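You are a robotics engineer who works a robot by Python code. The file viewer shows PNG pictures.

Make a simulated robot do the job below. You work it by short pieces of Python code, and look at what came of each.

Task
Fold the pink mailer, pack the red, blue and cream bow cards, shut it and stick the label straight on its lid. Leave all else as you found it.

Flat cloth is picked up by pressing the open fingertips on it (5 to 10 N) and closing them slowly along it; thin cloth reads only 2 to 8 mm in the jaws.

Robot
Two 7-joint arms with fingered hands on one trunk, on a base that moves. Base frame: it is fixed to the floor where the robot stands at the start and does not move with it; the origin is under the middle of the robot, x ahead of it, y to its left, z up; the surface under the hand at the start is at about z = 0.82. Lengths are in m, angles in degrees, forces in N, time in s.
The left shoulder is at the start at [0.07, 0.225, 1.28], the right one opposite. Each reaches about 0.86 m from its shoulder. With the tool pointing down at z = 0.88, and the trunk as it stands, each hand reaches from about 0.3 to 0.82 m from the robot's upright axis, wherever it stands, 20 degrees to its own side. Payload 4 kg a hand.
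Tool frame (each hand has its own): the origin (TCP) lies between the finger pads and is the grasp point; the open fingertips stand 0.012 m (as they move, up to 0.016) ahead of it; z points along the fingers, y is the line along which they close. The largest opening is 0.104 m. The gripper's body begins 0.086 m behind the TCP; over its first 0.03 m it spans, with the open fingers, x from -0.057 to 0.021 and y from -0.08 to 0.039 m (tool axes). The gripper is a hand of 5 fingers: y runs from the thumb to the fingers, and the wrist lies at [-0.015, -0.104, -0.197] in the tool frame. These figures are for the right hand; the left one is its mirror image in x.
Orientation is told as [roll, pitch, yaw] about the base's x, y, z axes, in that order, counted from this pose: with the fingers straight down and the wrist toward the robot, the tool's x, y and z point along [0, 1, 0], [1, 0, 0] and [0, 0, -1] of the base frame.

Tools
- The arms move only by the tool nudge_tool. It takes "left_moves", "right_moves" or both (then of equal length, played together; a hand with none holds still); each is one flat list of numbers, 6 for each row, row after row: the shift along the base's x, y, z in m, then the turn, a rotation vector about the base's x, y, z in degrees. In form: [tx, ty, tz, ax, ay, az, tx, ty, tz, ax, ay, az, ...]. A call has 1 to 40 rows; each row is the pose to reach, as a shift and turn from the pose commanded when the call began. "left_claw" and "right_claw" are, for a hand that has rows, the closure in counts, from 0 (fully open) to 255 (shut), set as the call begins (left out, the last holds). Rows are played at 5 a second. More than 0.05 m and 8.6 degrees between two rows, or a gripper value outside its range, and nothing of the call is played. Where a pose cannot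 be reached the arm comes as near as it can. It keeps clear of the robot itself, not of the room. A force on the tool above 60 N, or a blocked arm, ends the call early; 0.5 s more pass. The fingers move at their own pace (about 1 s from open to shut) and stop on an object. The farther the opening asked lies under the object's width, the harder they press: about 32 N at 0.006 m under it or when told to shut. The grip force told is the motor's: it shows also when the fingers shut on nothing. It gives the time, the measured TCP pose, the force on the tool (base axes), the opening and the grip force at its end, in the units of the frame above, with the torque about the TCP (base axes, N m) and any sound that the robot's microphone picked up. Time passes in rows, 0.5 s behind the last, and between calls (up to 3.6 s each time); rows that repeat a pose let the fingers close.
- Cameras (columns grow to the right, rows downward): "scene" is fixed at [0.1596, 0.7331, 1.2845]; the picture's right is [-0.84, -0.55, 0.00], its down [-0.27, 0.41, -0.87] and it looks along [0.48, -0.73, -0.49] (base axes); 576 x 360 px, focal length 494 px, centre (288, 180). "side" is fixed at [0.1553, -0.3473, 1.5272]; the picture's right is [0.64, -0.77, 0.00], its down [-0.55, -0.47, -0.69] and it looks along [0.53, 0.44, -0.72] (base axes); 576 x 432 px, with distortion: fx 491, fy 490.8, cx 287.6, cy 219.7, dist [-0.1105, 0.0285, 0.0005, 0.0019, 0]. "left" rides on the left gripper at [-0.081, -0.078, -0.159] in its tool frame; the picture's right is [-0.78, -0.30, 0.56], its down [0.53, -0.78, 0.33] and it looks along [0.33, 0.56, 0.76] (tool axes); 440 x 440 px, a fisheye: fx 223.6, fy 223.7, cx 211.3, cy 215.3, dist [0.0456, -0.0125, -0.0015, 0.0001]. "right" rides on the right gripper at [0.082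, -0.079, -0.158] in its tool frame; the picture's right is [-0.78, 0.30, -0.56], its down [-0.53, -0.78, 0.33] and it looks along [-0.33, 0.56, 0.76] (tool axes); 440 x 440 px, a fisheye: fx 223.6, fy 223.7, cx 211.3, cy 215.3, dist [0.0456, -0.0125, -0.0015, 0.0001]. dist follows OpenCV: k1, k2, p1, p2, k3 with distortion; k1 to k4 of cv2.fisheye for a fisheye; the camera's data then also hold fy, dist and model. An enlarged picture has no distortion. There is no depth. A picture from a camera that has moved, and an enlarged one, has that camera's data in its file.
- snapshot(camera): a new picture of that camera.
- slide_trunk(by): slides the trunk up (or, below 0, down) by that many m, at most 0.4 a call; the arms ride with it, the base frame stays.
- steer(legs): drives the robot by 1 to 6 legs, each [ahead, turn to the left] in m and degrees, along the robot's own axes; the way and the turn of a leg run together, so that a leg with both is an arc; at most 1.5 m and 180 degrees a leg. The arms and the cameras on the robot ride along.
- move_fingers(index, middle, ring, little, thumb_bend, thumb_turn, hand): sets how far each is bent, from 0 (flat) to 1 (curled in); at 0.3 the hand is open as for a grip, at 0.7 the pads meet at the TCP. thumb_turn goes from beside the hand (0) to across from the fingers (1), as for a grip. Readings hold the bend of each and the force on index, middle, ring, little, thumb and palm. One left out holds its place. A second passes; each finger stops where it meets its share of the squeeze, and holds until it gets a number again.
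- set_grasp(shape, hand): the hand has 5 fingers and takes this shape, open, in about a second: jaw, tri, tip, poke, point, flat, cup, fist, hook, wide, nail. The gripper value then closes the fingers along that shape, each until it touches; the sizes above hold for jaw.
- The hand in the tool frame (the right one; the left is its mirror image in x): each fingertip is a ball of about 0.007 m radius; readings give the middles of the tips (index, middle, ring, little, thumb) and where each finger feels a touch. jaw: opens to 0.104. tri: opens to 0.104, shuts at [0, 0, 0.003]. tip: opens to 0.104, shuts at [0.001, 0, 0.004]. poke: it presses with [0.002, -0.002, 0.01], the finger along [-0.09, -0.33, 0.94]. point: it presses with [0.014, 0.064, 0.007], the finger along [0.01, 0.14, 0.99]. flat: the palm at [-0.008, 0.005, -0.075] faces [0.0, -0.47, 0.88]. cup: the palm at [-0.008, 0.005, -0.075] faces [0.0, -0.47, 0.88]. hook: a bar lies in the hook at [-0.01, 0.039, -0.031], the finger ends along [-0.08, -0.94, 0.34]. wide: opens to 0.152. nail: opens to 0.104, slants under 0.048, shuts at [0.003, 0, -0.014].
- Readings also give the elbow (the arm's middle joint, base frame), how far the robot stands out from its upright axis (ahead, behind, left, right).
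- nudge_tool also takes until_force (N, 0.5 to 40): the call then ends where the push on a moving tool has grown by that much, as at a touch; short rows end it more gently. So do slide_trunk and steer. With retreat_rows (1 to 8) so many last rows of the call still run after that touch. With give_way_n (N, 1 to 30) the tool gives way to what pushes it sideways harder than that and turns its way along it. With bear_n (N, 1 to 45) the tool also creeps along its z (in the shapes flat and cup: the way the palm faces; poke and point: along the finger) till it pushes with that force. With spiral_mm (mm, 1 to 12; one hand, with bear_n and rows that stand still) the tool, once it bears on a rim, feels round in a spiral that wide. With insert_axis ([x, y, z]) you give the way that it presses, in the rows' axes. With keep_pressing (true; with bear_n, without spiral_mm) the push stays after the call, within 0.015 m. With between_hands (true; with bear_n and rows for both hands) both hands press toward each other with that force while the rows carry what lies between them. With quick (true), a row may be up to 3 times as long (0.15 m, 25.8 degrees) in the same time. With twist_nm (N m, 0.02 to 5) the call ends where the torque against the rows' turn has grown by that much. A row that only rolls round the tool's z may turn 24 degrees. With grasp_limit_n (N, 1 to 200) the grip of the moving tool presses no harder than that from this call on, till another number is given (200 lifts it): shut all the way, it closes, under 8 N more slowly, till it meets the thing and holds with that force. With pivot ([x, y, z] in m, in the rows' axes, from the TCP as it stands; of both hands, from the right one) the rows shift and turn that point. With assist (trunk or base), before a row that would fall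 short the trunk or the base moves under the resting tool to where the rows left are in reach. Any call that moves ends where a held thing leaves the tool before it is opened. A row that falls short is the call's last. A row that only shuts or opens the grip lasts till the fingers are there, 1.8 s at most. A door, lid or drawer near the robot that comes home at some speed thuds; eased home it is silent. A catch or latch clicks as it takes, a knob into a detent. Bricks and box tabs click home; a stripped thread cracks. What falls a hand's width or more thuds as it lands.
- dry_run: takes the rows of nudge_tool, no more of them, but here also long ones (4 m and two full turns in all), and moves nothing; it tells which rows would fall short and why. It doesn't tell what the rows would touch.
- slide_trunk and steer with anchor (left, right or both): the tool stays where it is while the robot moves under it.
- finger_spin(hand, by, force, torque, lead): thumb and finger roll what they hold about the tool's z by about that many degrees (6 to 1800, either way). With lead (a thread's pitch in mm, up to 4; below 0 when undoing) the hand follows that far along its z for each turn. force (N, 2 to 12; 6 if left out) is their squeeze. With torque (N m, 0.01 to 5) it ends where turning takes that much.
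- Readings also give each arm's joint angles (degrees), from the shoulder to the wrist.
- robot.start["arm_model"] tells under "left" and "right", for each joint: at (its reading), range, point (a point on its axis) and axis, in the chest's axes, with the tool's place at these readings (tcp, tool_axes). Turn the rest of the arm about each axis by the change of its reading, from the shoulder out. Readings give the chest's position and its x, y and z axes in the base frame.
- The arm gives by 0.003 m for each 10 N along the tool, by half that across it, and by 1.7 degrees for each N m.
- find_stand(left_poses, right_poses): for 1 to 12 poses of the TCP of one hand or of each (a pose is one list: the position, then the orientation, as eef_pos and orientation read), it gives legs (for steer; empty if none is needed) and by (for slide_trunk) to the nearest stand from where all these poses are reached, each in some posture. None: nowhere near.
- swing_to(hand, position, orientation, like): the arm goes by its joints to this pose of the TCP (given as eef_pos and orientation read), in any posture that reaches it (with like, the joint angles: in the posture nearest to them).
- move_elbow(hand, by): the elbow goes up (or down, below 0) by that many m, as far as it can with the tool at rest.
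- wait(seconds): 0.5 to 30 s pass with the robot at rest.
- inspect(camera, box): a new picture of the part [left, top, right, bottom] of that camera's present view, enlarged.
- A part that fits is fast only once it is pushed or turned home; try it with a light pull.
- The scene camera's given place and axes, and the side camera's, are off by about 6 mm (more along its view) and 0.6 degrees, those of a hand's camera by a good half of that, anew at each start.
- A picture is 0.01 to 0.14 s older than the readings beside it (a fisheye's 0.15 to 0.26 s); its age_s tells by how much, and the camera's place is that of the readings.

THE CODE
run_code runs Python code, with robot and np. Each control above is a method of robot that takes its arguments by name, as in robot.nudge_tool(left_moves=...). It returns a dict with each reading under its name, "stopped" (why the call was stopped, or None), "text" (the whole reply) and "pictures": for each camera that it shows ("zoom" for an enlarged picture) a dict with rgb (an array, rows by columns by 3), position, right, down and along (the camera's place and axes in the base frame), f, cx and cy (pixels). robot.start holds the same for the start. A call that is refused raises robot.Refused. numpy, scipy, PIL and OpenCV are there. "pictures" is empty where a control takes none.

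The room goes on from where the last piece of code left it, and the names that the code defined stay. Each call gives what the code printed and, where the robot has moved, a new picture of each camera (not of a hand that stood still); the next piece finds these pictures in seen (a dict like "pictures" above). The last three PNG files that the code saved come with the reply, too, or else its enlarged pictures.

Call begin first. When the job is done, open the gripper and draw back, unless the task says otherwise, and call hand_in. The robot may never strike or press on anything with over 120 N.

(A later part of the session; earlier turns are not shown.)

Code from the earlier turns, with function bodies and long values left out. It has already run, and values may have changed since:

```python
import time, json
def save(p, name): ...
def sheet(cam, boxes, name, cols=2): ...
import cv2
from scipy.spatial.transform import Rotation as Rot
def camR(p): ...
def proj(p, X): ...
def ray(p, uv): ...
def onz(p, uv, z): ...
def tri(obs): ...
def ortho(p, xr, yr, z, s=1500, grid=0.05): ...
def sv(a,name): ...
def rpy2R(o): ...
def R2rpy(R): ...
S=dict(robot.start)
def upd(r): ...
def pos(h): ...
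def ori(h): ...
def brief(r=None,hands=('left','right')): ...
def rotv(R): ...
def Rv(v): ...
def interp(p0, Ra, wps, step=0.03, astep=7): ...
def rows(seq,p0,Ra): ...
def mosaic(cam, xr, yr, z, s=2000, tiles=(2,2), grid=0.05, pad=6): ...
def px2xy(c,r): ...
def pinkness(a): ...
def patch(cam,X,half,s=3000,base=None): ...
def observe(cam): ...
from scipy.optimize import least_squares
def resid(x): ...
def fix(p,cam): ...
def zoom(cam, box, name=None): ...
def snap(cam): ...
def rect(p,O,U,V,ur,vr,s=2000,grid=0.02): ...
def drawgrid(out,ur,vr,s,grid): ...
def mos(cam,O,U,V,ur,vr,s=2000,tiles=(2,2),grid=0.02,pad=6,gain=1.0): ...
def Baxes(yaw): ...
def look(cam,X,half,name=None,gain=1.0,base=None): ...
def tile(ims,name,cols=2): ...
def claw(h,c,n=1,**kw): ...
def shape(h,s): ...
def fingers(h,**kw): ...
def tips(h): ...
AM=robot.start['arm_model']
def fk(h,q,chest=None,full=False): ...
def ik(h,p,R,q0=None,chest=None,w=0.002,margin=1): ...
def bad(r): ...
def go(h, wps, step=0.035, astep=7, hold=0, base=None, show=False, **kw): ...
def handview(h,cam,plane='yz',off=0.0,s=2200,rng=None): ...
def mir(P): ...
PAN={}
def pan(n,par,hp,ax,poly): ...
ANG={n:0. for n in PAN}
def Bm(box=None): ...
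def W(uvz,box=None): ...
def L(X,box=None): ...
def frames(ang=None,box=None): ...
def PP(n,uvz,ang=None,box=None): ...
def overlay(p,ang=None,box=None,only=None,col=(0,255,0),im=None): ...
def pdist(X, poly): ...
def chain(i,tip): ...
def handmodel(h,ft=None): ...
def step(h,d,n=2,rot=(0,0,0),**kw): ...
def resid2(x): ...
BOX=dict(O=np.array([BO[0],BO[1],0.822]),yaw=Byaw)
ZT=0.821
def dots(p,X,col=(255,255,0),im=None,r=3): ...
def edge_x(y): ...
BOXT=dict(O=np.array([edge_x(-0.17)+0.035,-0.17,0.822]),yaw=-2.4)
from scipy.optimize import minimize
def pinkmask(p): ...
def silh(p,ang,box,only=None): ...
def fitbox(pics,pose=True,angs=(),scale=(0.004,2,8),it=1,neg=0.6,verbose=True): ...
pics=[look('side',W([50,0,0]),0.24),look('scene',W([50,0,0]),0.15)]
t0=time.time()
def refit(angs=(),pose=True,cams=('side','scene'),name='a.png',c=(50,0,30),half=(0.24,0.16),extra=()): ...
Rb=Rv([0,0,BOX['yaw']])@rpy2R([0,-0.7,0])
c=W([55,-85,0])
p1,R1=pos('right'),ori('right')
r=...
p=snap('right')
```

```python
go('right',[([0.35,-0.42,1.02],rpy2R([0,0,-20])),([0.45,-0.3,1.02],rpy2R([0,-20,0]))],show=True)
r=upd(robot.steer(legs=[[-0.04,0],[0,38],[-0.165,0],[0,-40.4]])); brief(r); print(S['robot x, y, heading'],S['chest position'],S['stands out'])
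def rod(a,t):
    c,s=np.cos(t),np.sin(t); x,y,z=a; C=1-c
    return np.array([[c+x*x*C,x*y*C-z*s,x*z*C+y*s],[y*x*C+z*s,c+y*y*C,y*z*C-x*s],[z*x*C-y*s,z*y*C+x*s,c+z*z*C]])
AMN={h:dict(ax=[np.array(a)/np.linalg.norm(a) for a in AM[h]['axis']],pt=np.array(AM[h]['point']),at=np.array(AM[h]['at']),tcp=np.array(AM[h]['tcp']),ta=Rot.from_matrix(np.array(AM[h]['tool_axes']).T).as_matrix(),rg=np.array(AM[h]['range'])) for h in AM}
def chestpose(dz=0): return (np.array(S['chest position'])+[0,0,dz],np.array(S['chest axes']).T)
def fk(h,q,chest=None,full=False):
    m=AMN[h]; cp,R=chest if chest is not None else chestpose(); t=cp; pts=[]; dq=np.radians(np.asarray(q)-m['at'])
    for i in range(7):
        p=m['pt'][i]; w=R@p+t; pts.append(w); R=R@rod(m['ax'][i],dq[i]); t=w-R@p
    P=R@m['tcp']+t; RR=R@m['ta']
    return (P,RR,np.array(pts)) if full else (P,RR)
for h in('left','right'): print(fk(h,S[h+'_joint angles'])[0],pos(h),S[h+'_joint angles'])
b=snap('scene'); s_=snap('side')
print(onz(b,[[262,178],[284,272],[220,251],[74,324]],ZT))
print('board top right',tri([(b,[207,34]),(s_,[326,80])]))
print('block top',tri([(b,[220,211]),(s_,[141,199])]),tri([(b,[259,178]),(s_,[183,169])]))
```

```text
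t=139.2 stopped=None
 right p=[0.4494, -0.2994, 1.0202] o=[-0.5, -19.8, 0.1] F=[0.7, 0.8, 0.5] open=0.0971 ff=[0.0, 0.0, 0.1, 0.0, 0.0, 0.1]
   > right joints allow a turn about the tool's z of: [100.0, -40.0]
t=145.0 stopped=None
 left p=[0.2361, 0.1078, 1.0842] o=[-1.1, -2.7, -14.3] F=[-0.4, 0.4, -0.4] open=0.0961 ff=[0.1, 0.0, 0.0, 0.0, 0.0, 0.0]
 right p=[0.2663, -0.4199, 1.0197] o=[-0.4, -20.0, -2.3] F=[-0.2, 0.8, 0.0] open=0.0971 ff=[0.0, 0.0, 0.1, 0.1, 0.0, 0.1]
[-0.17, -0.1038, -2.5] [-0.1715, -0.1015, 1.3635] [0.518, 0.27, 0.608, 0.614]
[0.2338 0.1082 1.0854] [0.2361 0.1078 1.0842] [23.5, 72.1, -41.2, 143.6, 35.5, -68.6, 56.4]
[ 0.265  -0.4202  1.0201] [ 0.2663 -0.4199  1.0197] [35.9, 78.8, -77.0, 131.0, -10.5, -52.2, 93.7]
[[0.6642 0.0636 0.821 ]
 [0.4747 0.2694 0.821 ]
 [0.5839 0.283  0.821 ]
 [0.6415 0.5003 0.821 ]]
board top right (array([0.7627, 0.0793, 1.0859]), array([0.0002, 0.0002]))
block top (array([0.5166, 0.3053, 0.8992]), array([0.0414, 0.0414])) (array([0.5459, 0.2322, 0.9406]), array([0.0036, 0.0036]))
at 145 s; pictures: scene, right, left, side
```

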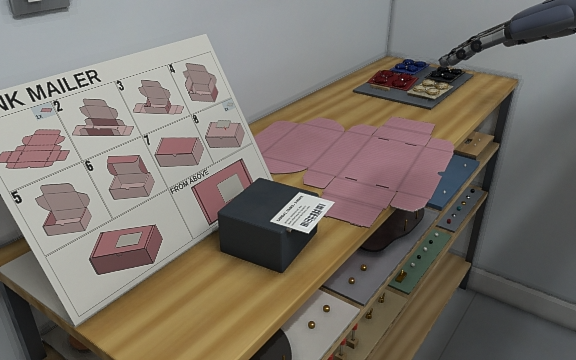

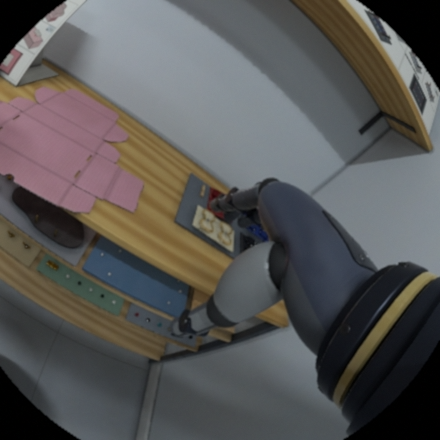

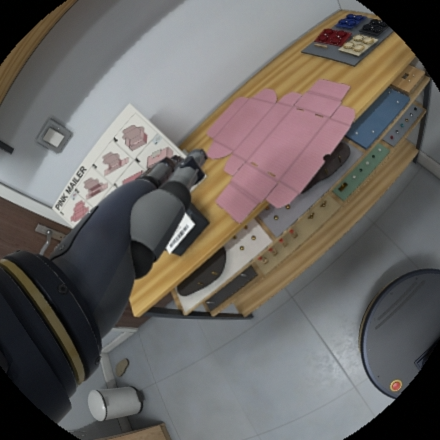

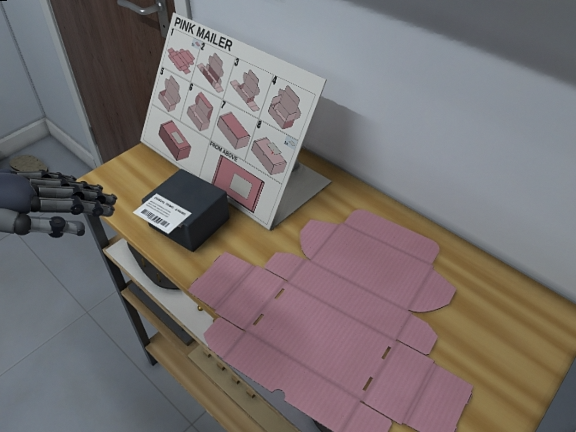

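```python
def boxd(X,lo,hi):
    lo=np.array(lo);hi=np.array(hi); q=np.maximum(lo-X,X-hi); return np.linalg.norm(np.maximum(q,0),axis=1)+np.minimum(q.max(1),0)
def envd(X):
    Y=X.copy(); Y[:,0]-=edge_x(X[:,1])
    d={'table':boxd(Y,[0,-0.85,0],[0.44,0.51,ZT]),'block':boxd(X,[0.44,0.15,0.8],[0.62,0.30,0.905]),
       'board':np.maximum(np.maximum(0.072-X[:,1],(0.612+(X[:,2]-0.82)*0.53-X[:,0])*0.88),X[:,2]-1.1),
       'cards':boxd(X,[0.495,-0.83,0.8],[0.75,-0.46,0.86]),'wall':np.minimum(0.45-Y[:,0],X[:,1]+0.84),
       'shelf':boxd(X,[0.6,-1,1.38],[1,1,2])}
    return d
ENVSKIP=set()
def armspheres(pts):
    w=pts[5]; e=pts[3]; s=pts[1]
    return np.array([w+(e-w)*t for t in(.2,.4,.6,.8,1)]+[e+(s-e)*t for t in(.3,.6)]),np.array([.045,.045,.048,.05,.055,.055,.055])
def spheres(h,P=None,R=None,hm=None):
    hm=hm or handmodel(h); P=pos(h) if P is None else P; R=ori(h) if R is None else R
    return P+hm[0]@R.T,hm[1],hm[2]
def clearance(X,r,T=None,other=None,skip=()):
    d={k:v-r for k,v in envd(X).items() if k not in ENVSKIP}
    if T is not None:
        for n,(R,t) in T.items():
            if n in skip: continue
            d[n]=pdist((X-t)@R,PAN[n]['poly'])-r-0.001
    if other is not None:
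        d['other']=(np.linalg.norm(X[:,None]-other[0][None],axis=2)-other[1][None]).min(1)-r
    return d
def report(h,P,R,ang=None,hm=None,other=None,n=4,box=None):
    X,r,nm=spheres(h,P,R,hm); d=clearance(X,r,frames(ang,box),other); out=[]
    for k,v in d.items():
        for part in np.unique(nm):
            m=v[nm==part].min()
            if m<0.012: out.append((round(m*1000,1),k,str(part)))
    out.sort(); seen_=set(); o2=[]
    for m,k,p_ in out:
        key=(k,p_ if p_.endswith('T') else p_[:3])
        if key in seen_: continue
        seen_.add(key); o2.append('%s-%s %.0f'%(p_,k,m))
    return '; '.join(o2[:n])
def fullother(h,q=None,P=None,R=None,hm=None):
    q=S[h+'_joint angles'] if q is None else q
    P_,R_,pts=fk(h,q,full=True); X,r,_=spheres(h,P_ if P is None else P,R_ if R is None else R,hm); A,ra=armspheres(pts)
    return np.r_[X,A],np.r_[r,ra]
def plan1(h,target,q0,hm,tip,ang=None,other=None,pref=None,wp=0.05,wq=0.01,free=('indexT','index2'),margin=0.012,chest=None,box=None,Rprev=None,wR=0.0,nfev=40,skip=(),extra=None):
    T=frames(ang,box); rg=AMN[h]['rg']; lo,hi=rg[:,0]+3,rg[:,1]-3; q0=np.asarray(q0,float)
    fm=np.isin(hm[2],free); dist=np.linalg.norm(hm[0]-tip,axis=1); mg=np.r_[np.minimum(margin+0.06*dist,0.25*dist),np.full(7,0.04)]; fm=np.r_[fm,np.zeros(7,bool)]
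    cp=(chest or chestpose())[0]
    def f(q):
        P,R,pts=fk(h,q,chest,True); A,ra=armspheres(pts); X=np.r_[P+hm[0]@R.T,A]; r=np.r_[hm[1],ra]
        d=np.min(list(clearance(X,r,T,other,skip).values()),0); pen=np.maximum(mg-d,0)*1000; pen[fm]=0
        body=np.maximum(0.21-np.hypot(*(X[:-2,:2]-cp[:2]).T),0)*300
        o=[(P+R@tip-target)*3000,pen*0.5,body,(q-q0)*wq,np.maximum(np.maximum(lo+10-q,q-hi+10),0)*0.1]
        if pref is not None: o.append(rotv(R@pref.T)*wp)
        if Rprev is not None: o.append(rotv(R@Rprev.T)*wR)
        if extra is not None: o.append(extra(P,R))
        return np.concatenate(o)
    s=least_squares(f,np.clip(q0,lo+.01,hi-.01),bounds=(lo,hi),max_nfev=nfev,diff_step=1e-4)
    P,R=fk(h,s.x,chest)
    return s.x,target-R@tip,R,s.cost
refit(pose=False,cams=('left','right'))
```

```text
at 148 s; pictures: a.png
```

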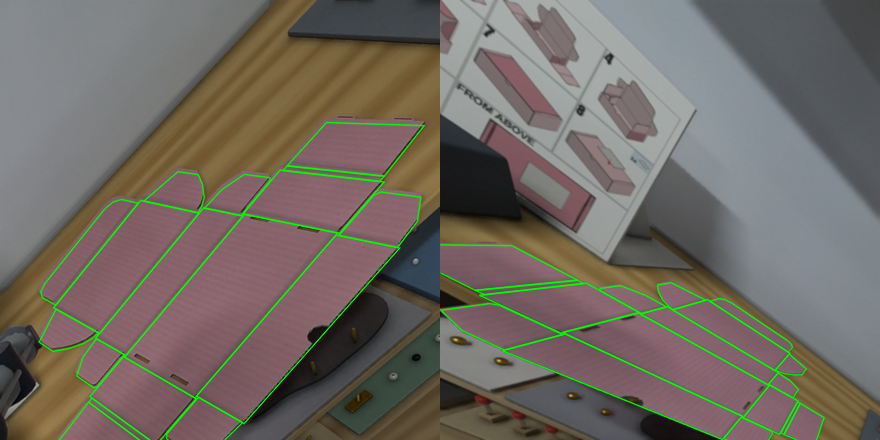

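```python
refit(name='b.png')
Rp=Rv([0,0,BOX['yaw']])@rpy2R([0,-88,0]); pp=W([-108,48,0])
for dz in(-0.15,-0.25,-0.32):
    q,e1,e2=ik('right',pp,Rp,chest=chestpose(dz)); print(dz,np.round(q),e1,e2,fk('right',q,chestpose(dz),True)[2][3])
go('left',[([0.33,0.15,1.08],rpy2R([0,-10,-5])),([0.3,0.3,1.15],rpy2R([0,-40,0]))],show=True)
go('right',[([0.3,-0.4,1.05],rpy2R([0,-50,0]))],show=True)
r=upd(robot.slide_trunk(by=-0.22)); brief(r)
shape('right','jaw'); claw('right',150,3)
go('right',[([0.3,-0.2,0.83],rpy2R([0,-80,0])),(pp+Bm()@[-0.06,0,0],Rp)],show=True)
print(S['right_joint angles'],S['right_fingertips'],L(tips('right')))
```

```text
BOX [ 0.4984 -0.1292  0.822 ] 6.32 edge u -87.7 {}
-0.15 [  25.    0.  -75.   45. -114.  -82.  143.] 0.008421343517395262 0.0015778049474733655 [ 0.0318 -0.319   0.9159]
-0.25 [ 37.  13. -90.  76. -92. -83. 122.] 0.0026706428244551625 0.0005432661053464639 [ 0.0811 -0.3926  0.8525]
-0.32 [ 42.  17. -90.  90. -86. -81. 112.] 0.00047686968244176796 0.00019827692410313524 [ 0.1009 -0.4173  0.8061]
t=153.3 stopped=None
 left p=[0.298, 0.3, 1.1507] o=[-0.1, -39.9, 0.5] F=[0.2, -0.2, 0.4] open=0.0961 ff=[0.1, 0.0, 0.1, 0.0, 0.1, 0.0]
   > left joints allow a turn about the tool's z of: [130.0, -120.0]
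t=154.8 stopped=None
 right p=[0.2996, -0.3997, 1.0508] o=[0.1, -50.3, 0.3] F=[1.3, -0.2, 0.0] open=0.0971 ff=[0.0, 0.0, 0.0, 0.0, 0.1, 0.1]
   > right joints allow a turn about the tool's z of: [130.0, -70.0]
t=158.2 stopped=None
 left p=[0.2987, 0.3006, 0.9299] o=[-0.1, -39.9, 0.5] F=[-0.3, 0.1, 0.3] open=0.0961 ff=[0.0, 0.0, 0.0, 0.0, 0.0, 0.0]
 right p=[0.2994, -0.4005, 0.8312] o=[0.1, -50.2, 0.3] F=[-0.7, 0.2, -0.6] open=0.0971 ff=[0.0, 0.0, 0.0, 0.0, 0.0, 0.0]
t=163.5 stopped=None
 right p=[0.3243, -0.0988, 0.8252] o=[2.0, -88.2, 4.0] F=[-0.3, -0.1, -0.7] open=0.0437 ff=[0.0, 0.0, 0.2, 0.1, 0.0, 0.0]
   > right joints allow a turn about the tool's z of: [80.0, -250.0]
[26.5, 14.9, -86.6, 79.4, -101.5, -84.4, 120.7] [[0.0058, 0.0282, 0.0044], [-0.0108, 0.0277, 0.004], [-0.0276, 0.0286, 0.0015], [-0.0439, 0.0311, -0.0119], [0.0003, -0.0299, 0.0031]] [[-164.3387   55.0931   31.2543]
 [-164.8466   38.4962   30.7489]
 [-167.4107   21.7092   31.7085]
 [-180.8162    5.4804   34.6101]
 [-167.4921   49.6742  -26.7822]]
at 164 s; pictures: scene, right, left, side, b.png
```

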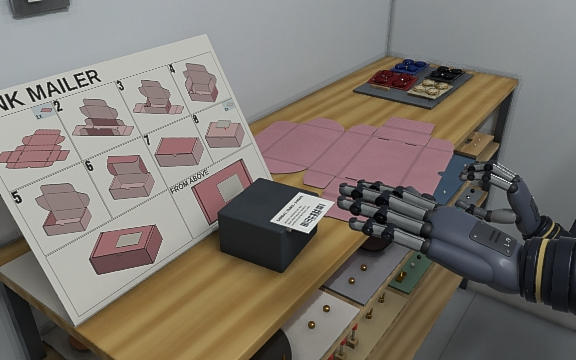

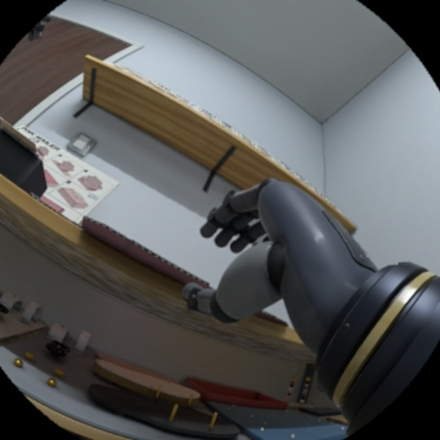

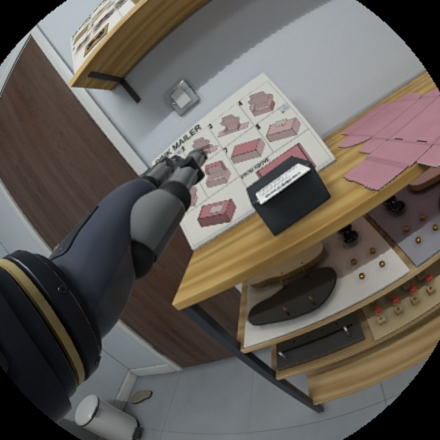

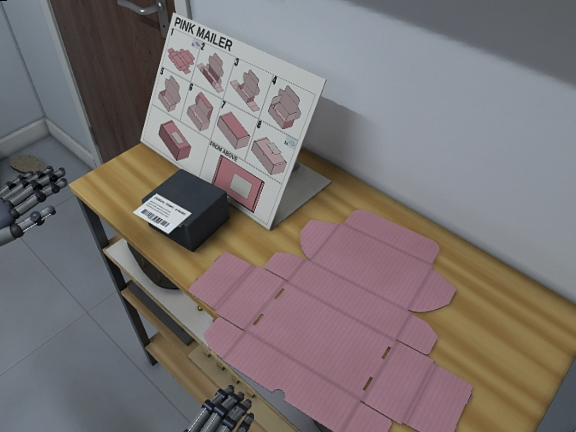

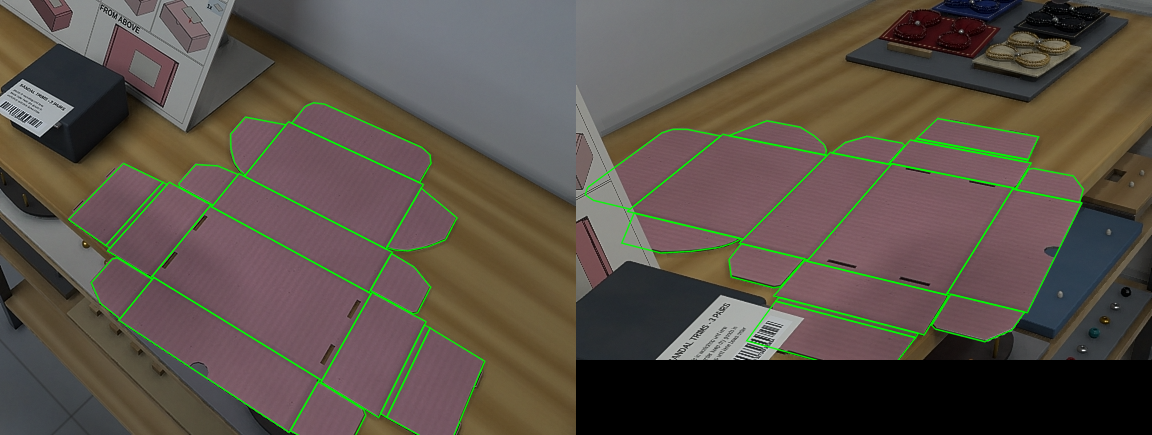

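```python
go('left',([0.25,0.22,1.0],rpy2R([0,-40,0])))
ims=[dots(look(c,pos('right'),0.05,gain=1.4),tips('right')) for c in('side','scene')]
go('right',(pp+[0,0,0.0005],Rp),step=0.015,hold=1)
print(L(tips('right')))
r=claw('right',255,8,grasp_limit_n=15); brief(r,('right',)); print(L(tips('right')),S.get('right_touch'))
ims+=[dots(look(c,pos('right'),0.05,gain=1.4),tips('right')) for c in('right','scene')]
tile(ims,'a.png')
```

```text
t=164.4 stopped=None
 left p=[0.272, 0.2571, 0.9693] o=[0.0, -40.2, -0.1] F=[0.3, -0.8, -0.8] open=0.0961 ff=[0.0, 0.0, 0.0, 0.0, 0.0, 0.0]
   > left hand out of reach, approached as far as the arm can: row 3 (row 3: joint 4 at its end (1 is at the shoulder); short by 0.024 m and 0.0 degrees)
   > left joints allow a turn about the tool's z of: [120.0, 0.0]
[[-103.4317   54.1429   27.0343]
 [-103.7964   37.5421   26.5344]
 [-106.2104   20.7336   27.5067]
 [-119.4635    4.3891   30.4588]
 [-106.7407   48.6819  -30.9897]]
t=169.3 stopped=None
 right p=[0.385, -0.0933, 0.8215] o=[2.7, -88.1, 3.8] F=[0.7, -0.6, 1.6] open=0.0004 ff=[10.2, 2.9, 0.9, 0.0, 12.3, 0.0]
   > right joints allow a turn about the tool's z of: [70.0, -230.0]
[[-104.4909   56.7463    4.0751]
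 [-105.6411   36.7385    6.6855]
 [-109.4157   20.9276    5.9871]
 [-120.5302    4.5001    1.1286]
 [-107.5527   49.0547   -7.5411]] [[0.0077, 0.0006, 0.0052], [-0.0102, 0.0005, 0.0028], [-0.0274, 0.0009, 0.0005], None, [0.0005, -0.0015, 0.002]]
at 169 s; pictures: scene, right, left, side, a.png
```

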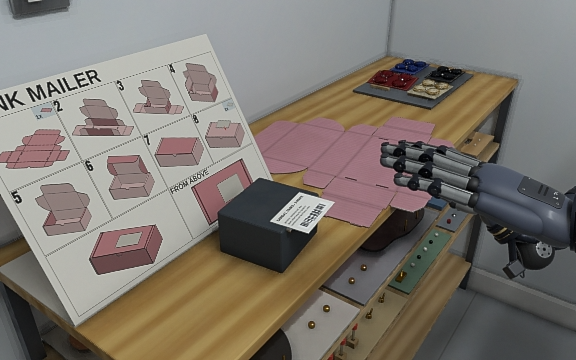

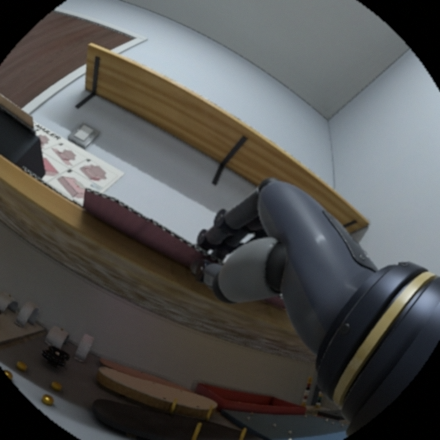

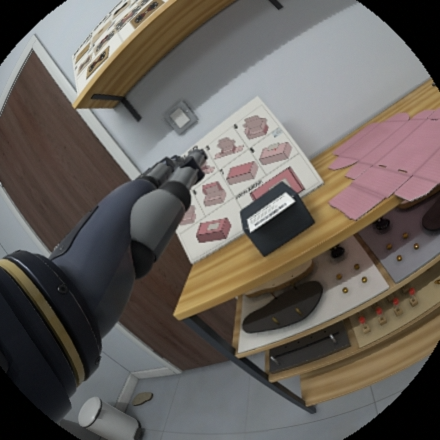

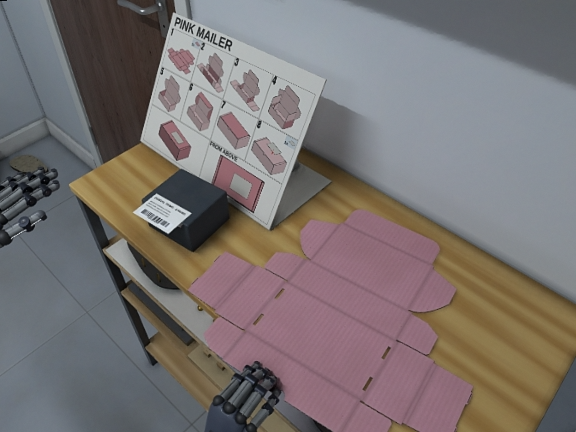

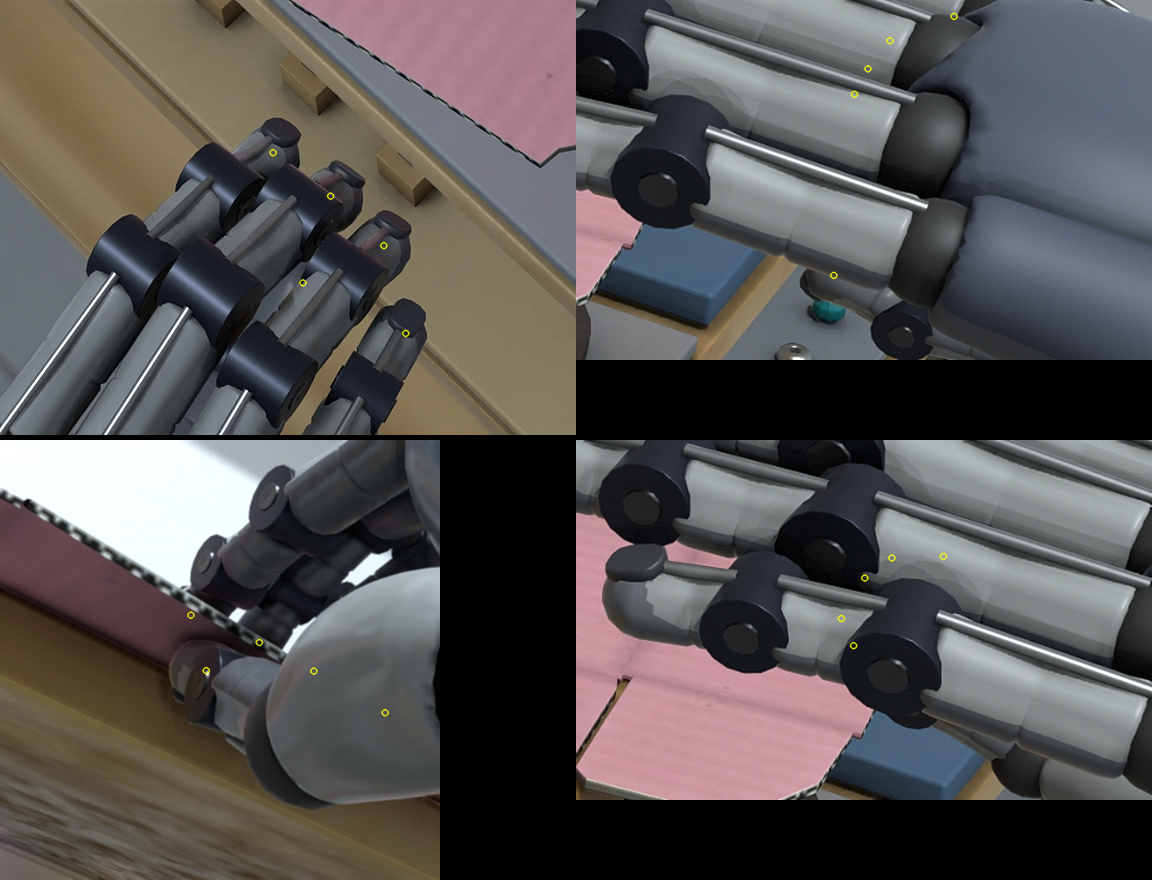

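```python
def carry(h,boxt,**kw):
    p1,R1=pos(h),ori(h); p2=W(L(p1),boxt); R2=Rv([0,0,boxt['yaw']-BOX['yaw']])@R1
    r=go(h,(p2,R2),step=0.006,astep=0.8,hold=1,show=True,**kw); BOX.update(boxt); return r
go('left',([0.33,0.12,1.08],rpy2R([0,-30,0])),show=True)
carry('right',BOXT)
refit()
```

```text
t=170.3 stopped=None
 left p=[0.274, 0.2564, 0.9706] o=[0.0, -40.3, -0.2] F=[0.2, 0.5, -0.4] open=0.0961 ff=[0.0, 0.0, 0.0, 0.1, 0.1, 0.0]
   > left hand out of reach, approached as far as the arm can: row 1 (row 1: joint 4 at its end (1 is at the shoulder); short by 0.029 m and 2.0 degrees)
   > left joints allow a turn about the tool's z of: [120.0, 0.0]
t=173.7 stopped=None
 right p=[0.3395, -0.1183, 0.821] o=[2.8, -88.3, -4.8] F=[0.3, 0.7, 1.2] open=0.001 ff=[9.8, 3.4, 0.7, 0.1, 12.4, 0.0]
   > right joints allow a turn about the tool's z of: [70.0, -250.0]
BOX [ 0.4483 -0.1608  0.822 ] 2.14 edge u -39.0 {}
at 174 s; pictures: scene, right, side, a.png
```

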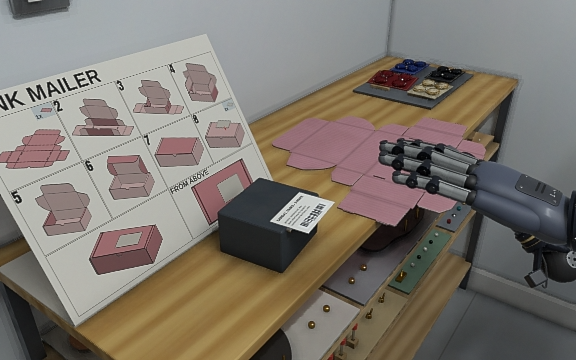

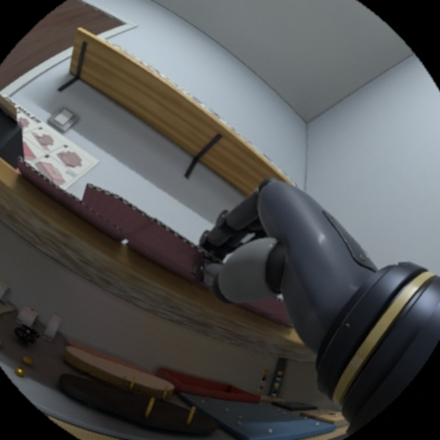

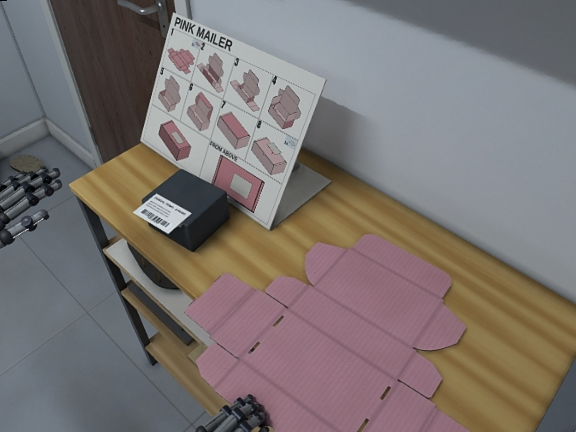

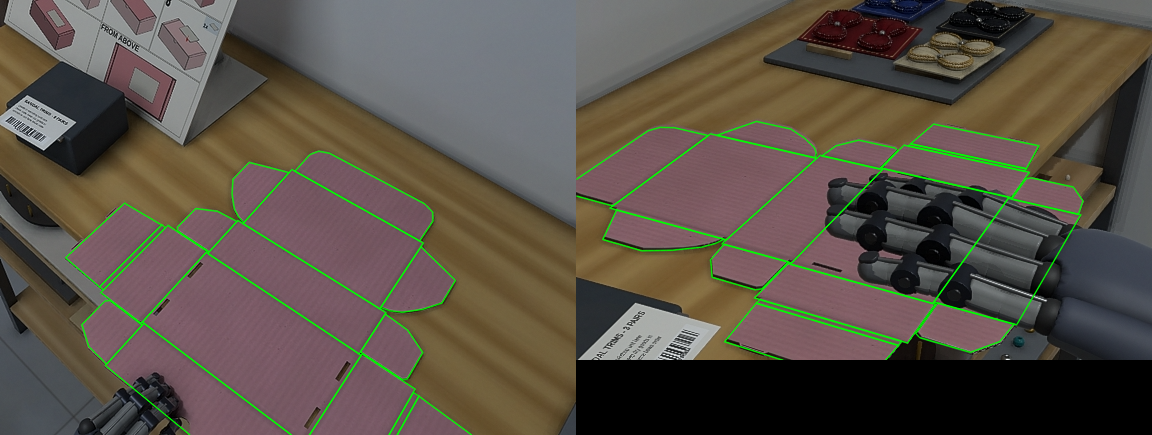

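```python
for k in range(3):
    tgt=dict(O=np.array([edge_x(-0.15)+0.035,-0.15,0.822]),yaw=-2.4)
    if abs(BOX['yaw']+2.4)<0.6 and np.linalg.norm(BOX['O']-tgt['O'])<0.003: break
    carry('right',tgt); refit()
```

```text
t=175.3 stopped=None
 right p=[0.3388, -0.1001, 0.8204] o=[0.1, -88.2, -6.7] F=[-0.6, -0.6, 0.9] open=0.0 ff=[9.1, 3.4, 0.7, 0.1, 11.9, 0.0]
   > right joints allow a turn about the tool's z of: [40.0, -240.0]
BOX [ 0.444  -0.1521  0.822 ] -3.14 edge u -34.3 {}
t=175.7 stopped=None
 right p=[0.3405, -0.0994, 0.8205] o=[-1.1, -88.2, -4.9] F=[0.3, -1.4, 1.7] open=0.0 ff=[9.1, 3.5, 0.8, 0.1, 11.9, 0.1]
   > right joints allow a turn about the tool's z of: [40.0, -240.0]
BOX [ 0.4442 -0.1516  0.822 ] -3.3 edge u -34.5 {}
t=176.4 stopped=None
 right p=[0.3386, -0.0993, 0.8212] o=[-3.6, -88.3, -1.4] F=[0.1, -1.4, 1.4] open=0.0 ff=[8.8, 3.5, 0.8, 0.1, 11.9, 0.0]
   > right joints allow a turn about the tool's z of: [40.0, -240.0]
BOX [ 0.4438 -0.1517  0.822 ] -3.13 edge u -34.1 {}
at 176 s; pictures: scene, right, side, a.png
```

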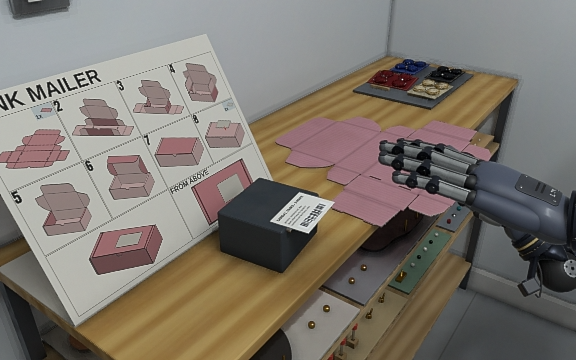

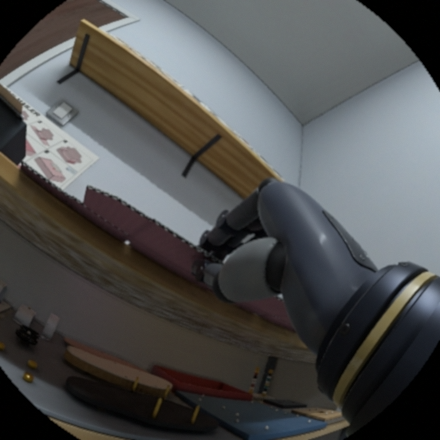

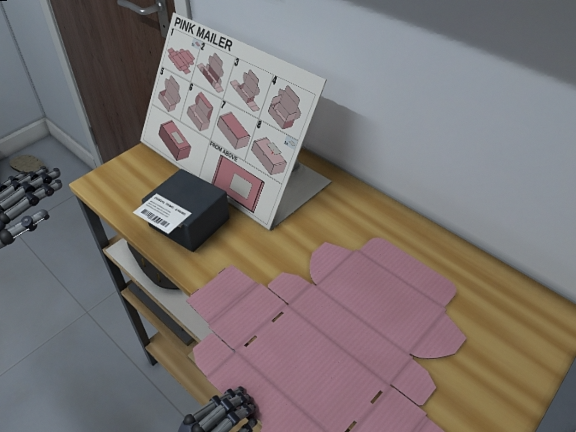

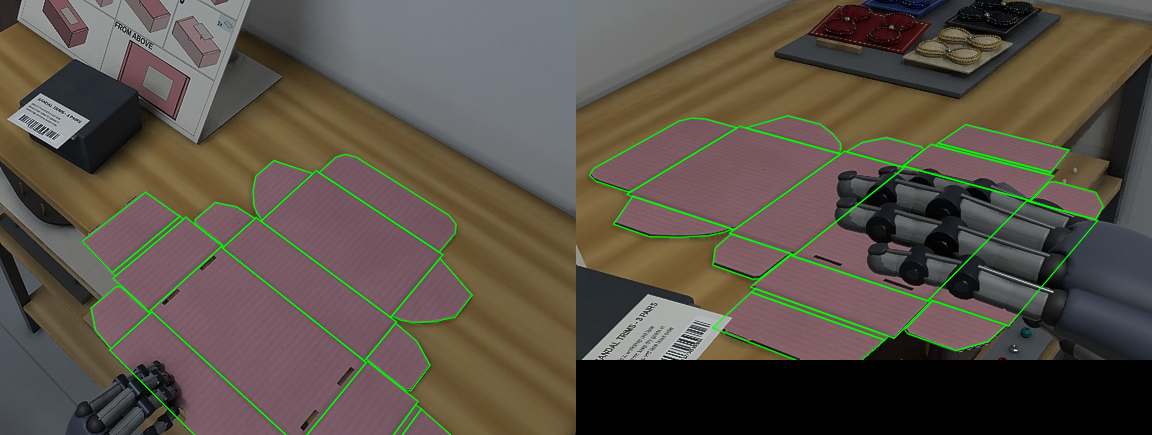

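```python
claw('right',150,5)
go('right',(pos('right')+Bm()@[-0.07,0,0],None))
go('right',[([0.3,-0.3,0.84],rpy2R([0,-70,0]))],show=True)
r=upd(robot.slide_trunk(by=0.15))
go('right',[([0.33,-0.42,1.0],rpy2R([0,-25,0]))],show=True)
go('left',[([0.33,0.2,1.03],rpy2R([0,-25,0]))],show=True)
def stick(h):
    shape(h,'poke'); fingers(h,index=0); fingers(h,index=0); print(h,S[h+'_bend'],S[h+'_fingertips'])
stick('right'); stick('left')
refit()
print(S['chest position'])
```

```text
t=181.2 stopped=None
 right p=[0.302, -0.2992, 0.8394] o=[0.6, -69.7, -0.3] F=[0.4, 0.6, 0.0] open=0.0429 ff=[0.1, 0.1, 0.1, 0.0, 0.0, 0.0]
   > right joints allow a turn about the tool's z of: [170.0, -270.0]
t=185.6 stopped=None
 right p=[0.3297, -0.4202, 1.001] o=[-0.4, -24.9, 0.1] F=[-0.3, -0.8, 1.0] open=0.0429 ff=[0.1, 0.0, 0.0, 0.1, 0.0, 0.0]
   > right joints allow a turn about the tool's z of: [110.0, -30.0]
t=187.0 stopped=None
 left p=[0.3281, 0.1987, 1.0302] o=[-0.1, -24.6, -0.3] F=[0.3, 0.5, -0.3] open=0.0961 ff=[0.0, 0.1, 0.0, 0.0, 0.0, 0.0]
   > left joints allow a turn about the tool's z of: [30.0, -70.0]
right [0.51, 0.93, 0.95, 0.95, 1.0, 1.0] [[0.0062, 0.0246, 0.0078], [-0.0095, -0.0041, -0.0476], [-0.0247, -0.0072, -0.0549], [-0.0379, -0.0076, -0.0603], [0.0068, -0.0019, -0.0403]]
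left [0.35, 0.93, 0.95, 0.95, 1.0, 1.0] [[-0.0068, 0.0495, 0.0047], [0.0093, -0.0041, -0.0479], [0.0254, -0.0068, -0.0549], [0.0368, -0.0094, -0.0596], [-0.0071, -0.0016, -0.0404]]
BOX [ 0.4435 -0.1516  0.822 ] -3.09 edge u -33.8 {}
[-0.1716, -0.1031, 1.294]
at 194 s; pictures: scene, right, left, side, a.png
```

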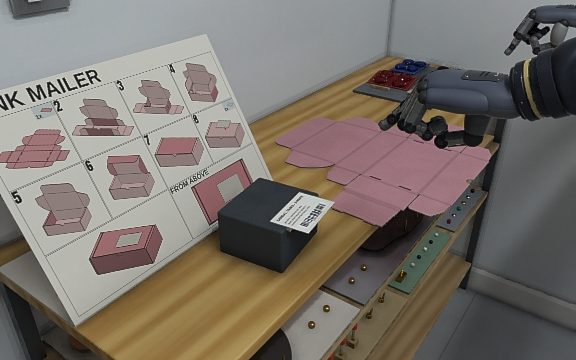

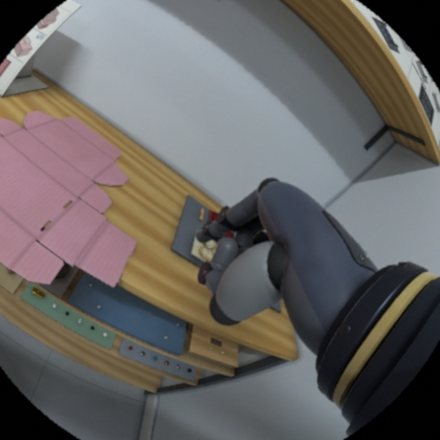

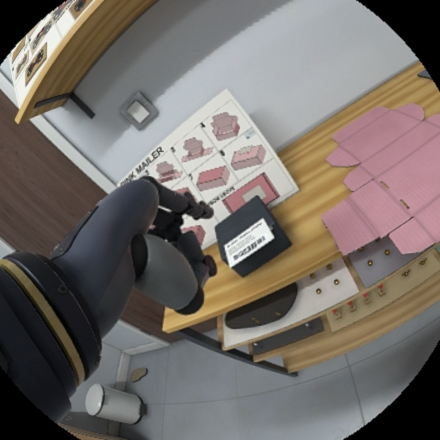

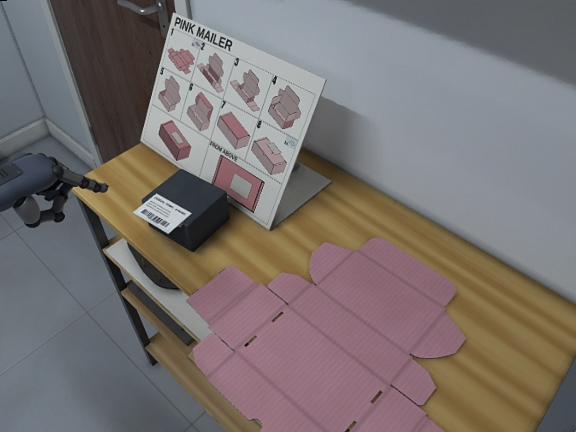

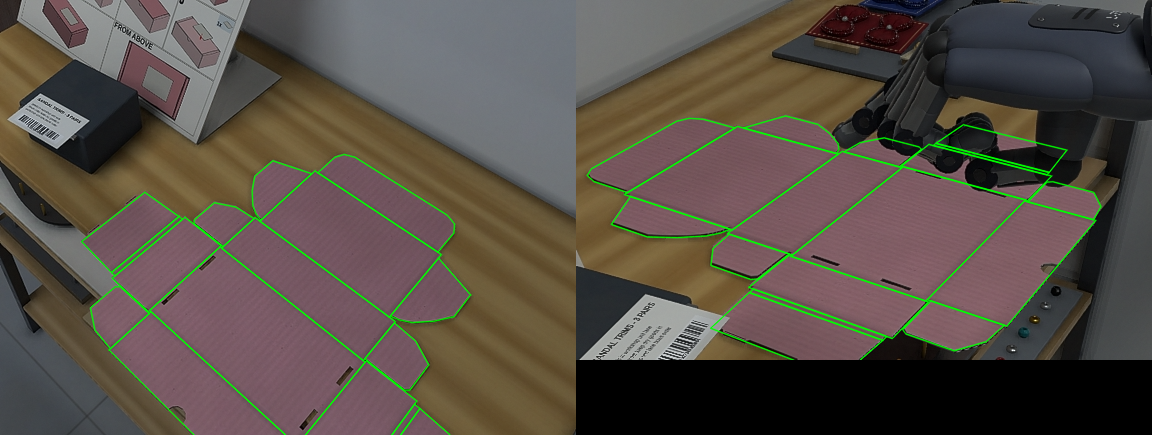

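```python
for h in('right','left'):
    r=fingers(h,index=0); print(h,S[h+'_bend'],S[h+'_fingertips'][0],S[h+'_finger forces']); brief(r,())
    r=upd(robot.wait(seconds=2)); print(h,S[h+'_bend'],S[h+'_fingertips'][0])
    shape(h,'point'); print(h,S[h+'_bend'],S[h+'_fingertips'])
    fingers(h,index=0); print(h,S[h+'_bend'],S[h+'_fingertips'])
    fingers(h,index=0,middle=1,ring=1,little=1,thumb_bend=1,thumb_turn=1); print(h,S[h+'_bend'],S[h+'_fingertips'],S[h+'_finger forces'])
    r=upd(robot.wait(seconds=2)); print(h,S[h+'_bend'],S[h+'_fingertips'])
```

```text
right [0.47, 0.93, 0.95, 0.95, 1.0, 1.0] [0.0069, 0.0298, 0.0079] [0.0, 0.0, 0.0, 0.1, 0.0, 0.1]
t=195.7 stopped=None
right [0.3, 0.93, 0.95, 0.95, 1.0, 1.0] [0.0078, 0.0577, 0.0032]
right [0.27, 0.97, 0.98, 0.95, 0.92, 0.56] [[0.0148, 0.0654, -0.0013], [-0.009, -0.0075, -0.052], [-0.0237, -0.0095, -0.0596], [-0.0374, -0.011, -0.0597], [0.0159, 0.0395, -0.0254]]
right [0.11, 1.0, 1.0, 0.99, 1.0, 0.86] [[0.0094, 0.0844, -0.0124], [-0.0096, -0.0075, -0.0568], [-0.0248, -0.0097, -0.062], [-0.0367, -0.0102, -0.0647], [0.0193, 0.0316, -0.0277]]
right [0.0, 1.0, 1.0, 1.0, 1.0, 0.91] [[0.0128, 0.0988, -0.0257], [-0.0096, -0.0075, -0.0568], [-0.0248, -0.0097, -0.062], [-0.0369, -0.0107, -0.0672], [0.0133, 0.0365, -0.034]] [0.0, 0.0, 0.0, 0.1, 0.1, 0.0]
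right [0.01, 1.0, 1.0, 1.0, 1.0, 0.91] [[0.0119, 0.0964, -0.025], [-0.0096, -0.0075, -0.0568], [-0.0248, -0.0097, -0.062], [-0.0369, -0.0107, -0.0672], [0.0138, 0.0361, -0.0357]]
left [0.0, 0.93, 0.95, 0.95, 1.0, 1.0] [-0.0114, 0.096, -0.025] [0.0, 0.0, 0.0, 0.0, 0.0, 0.0]
t=204.8 stopped=None
left [0.0, 0.93, 0.95, 0.95, 1.0, 1.0] [-0.0114, 0.096, -0.025]
left [0.26, 0.97, 0.96, 0.96, 1.0, 0.63] [[-0.0151, 0.0655, -0.002], [0.0092, -0.0081, -0.051], [0.0254, -0.0107, -0.0572], [0.038, -0.0119, -0.0606], [-0.0171, 0.0342, -0.0273]]
left [0.01, 1.0, 1.0, 0.99, 0.99, 0.87] [[-0.0105, 0.0938, -0.0212], [0.0096, -0.0078, -0.0571], [0.0248, -0.0099, -0.0633], [0.037, -0.0097, -0.0657], [-0.0184, 0.0307, -0.0263]]
left [0.0, 1.0, 1.0, 1.0, 1.0, 0.93] [[-0.0116, 0.0975, -0.0264], [0.0096, -0.0078, -0.0571], [0.0248, -0.0099, -0.0633], [0.037, -0.0108, -0.0676], [-0.0114, 0.0379, -0.034]] [0.0, 0.1, 0.0, 0.0, 0.0, 0.0]
left [0.0, 1.0, 1.0, 1.0, 1.0, 0.93] [[-0.0116, 0.0975, -0.0264], [0.0096, -0.0078, -0.0571], [0.0248, -0.0099, -0.0633], [0.037, -0.0108, -0.0676], [-0.0114, 0.0379, -0.034]]
at 213 s; pictures: scene, right, left, side
```

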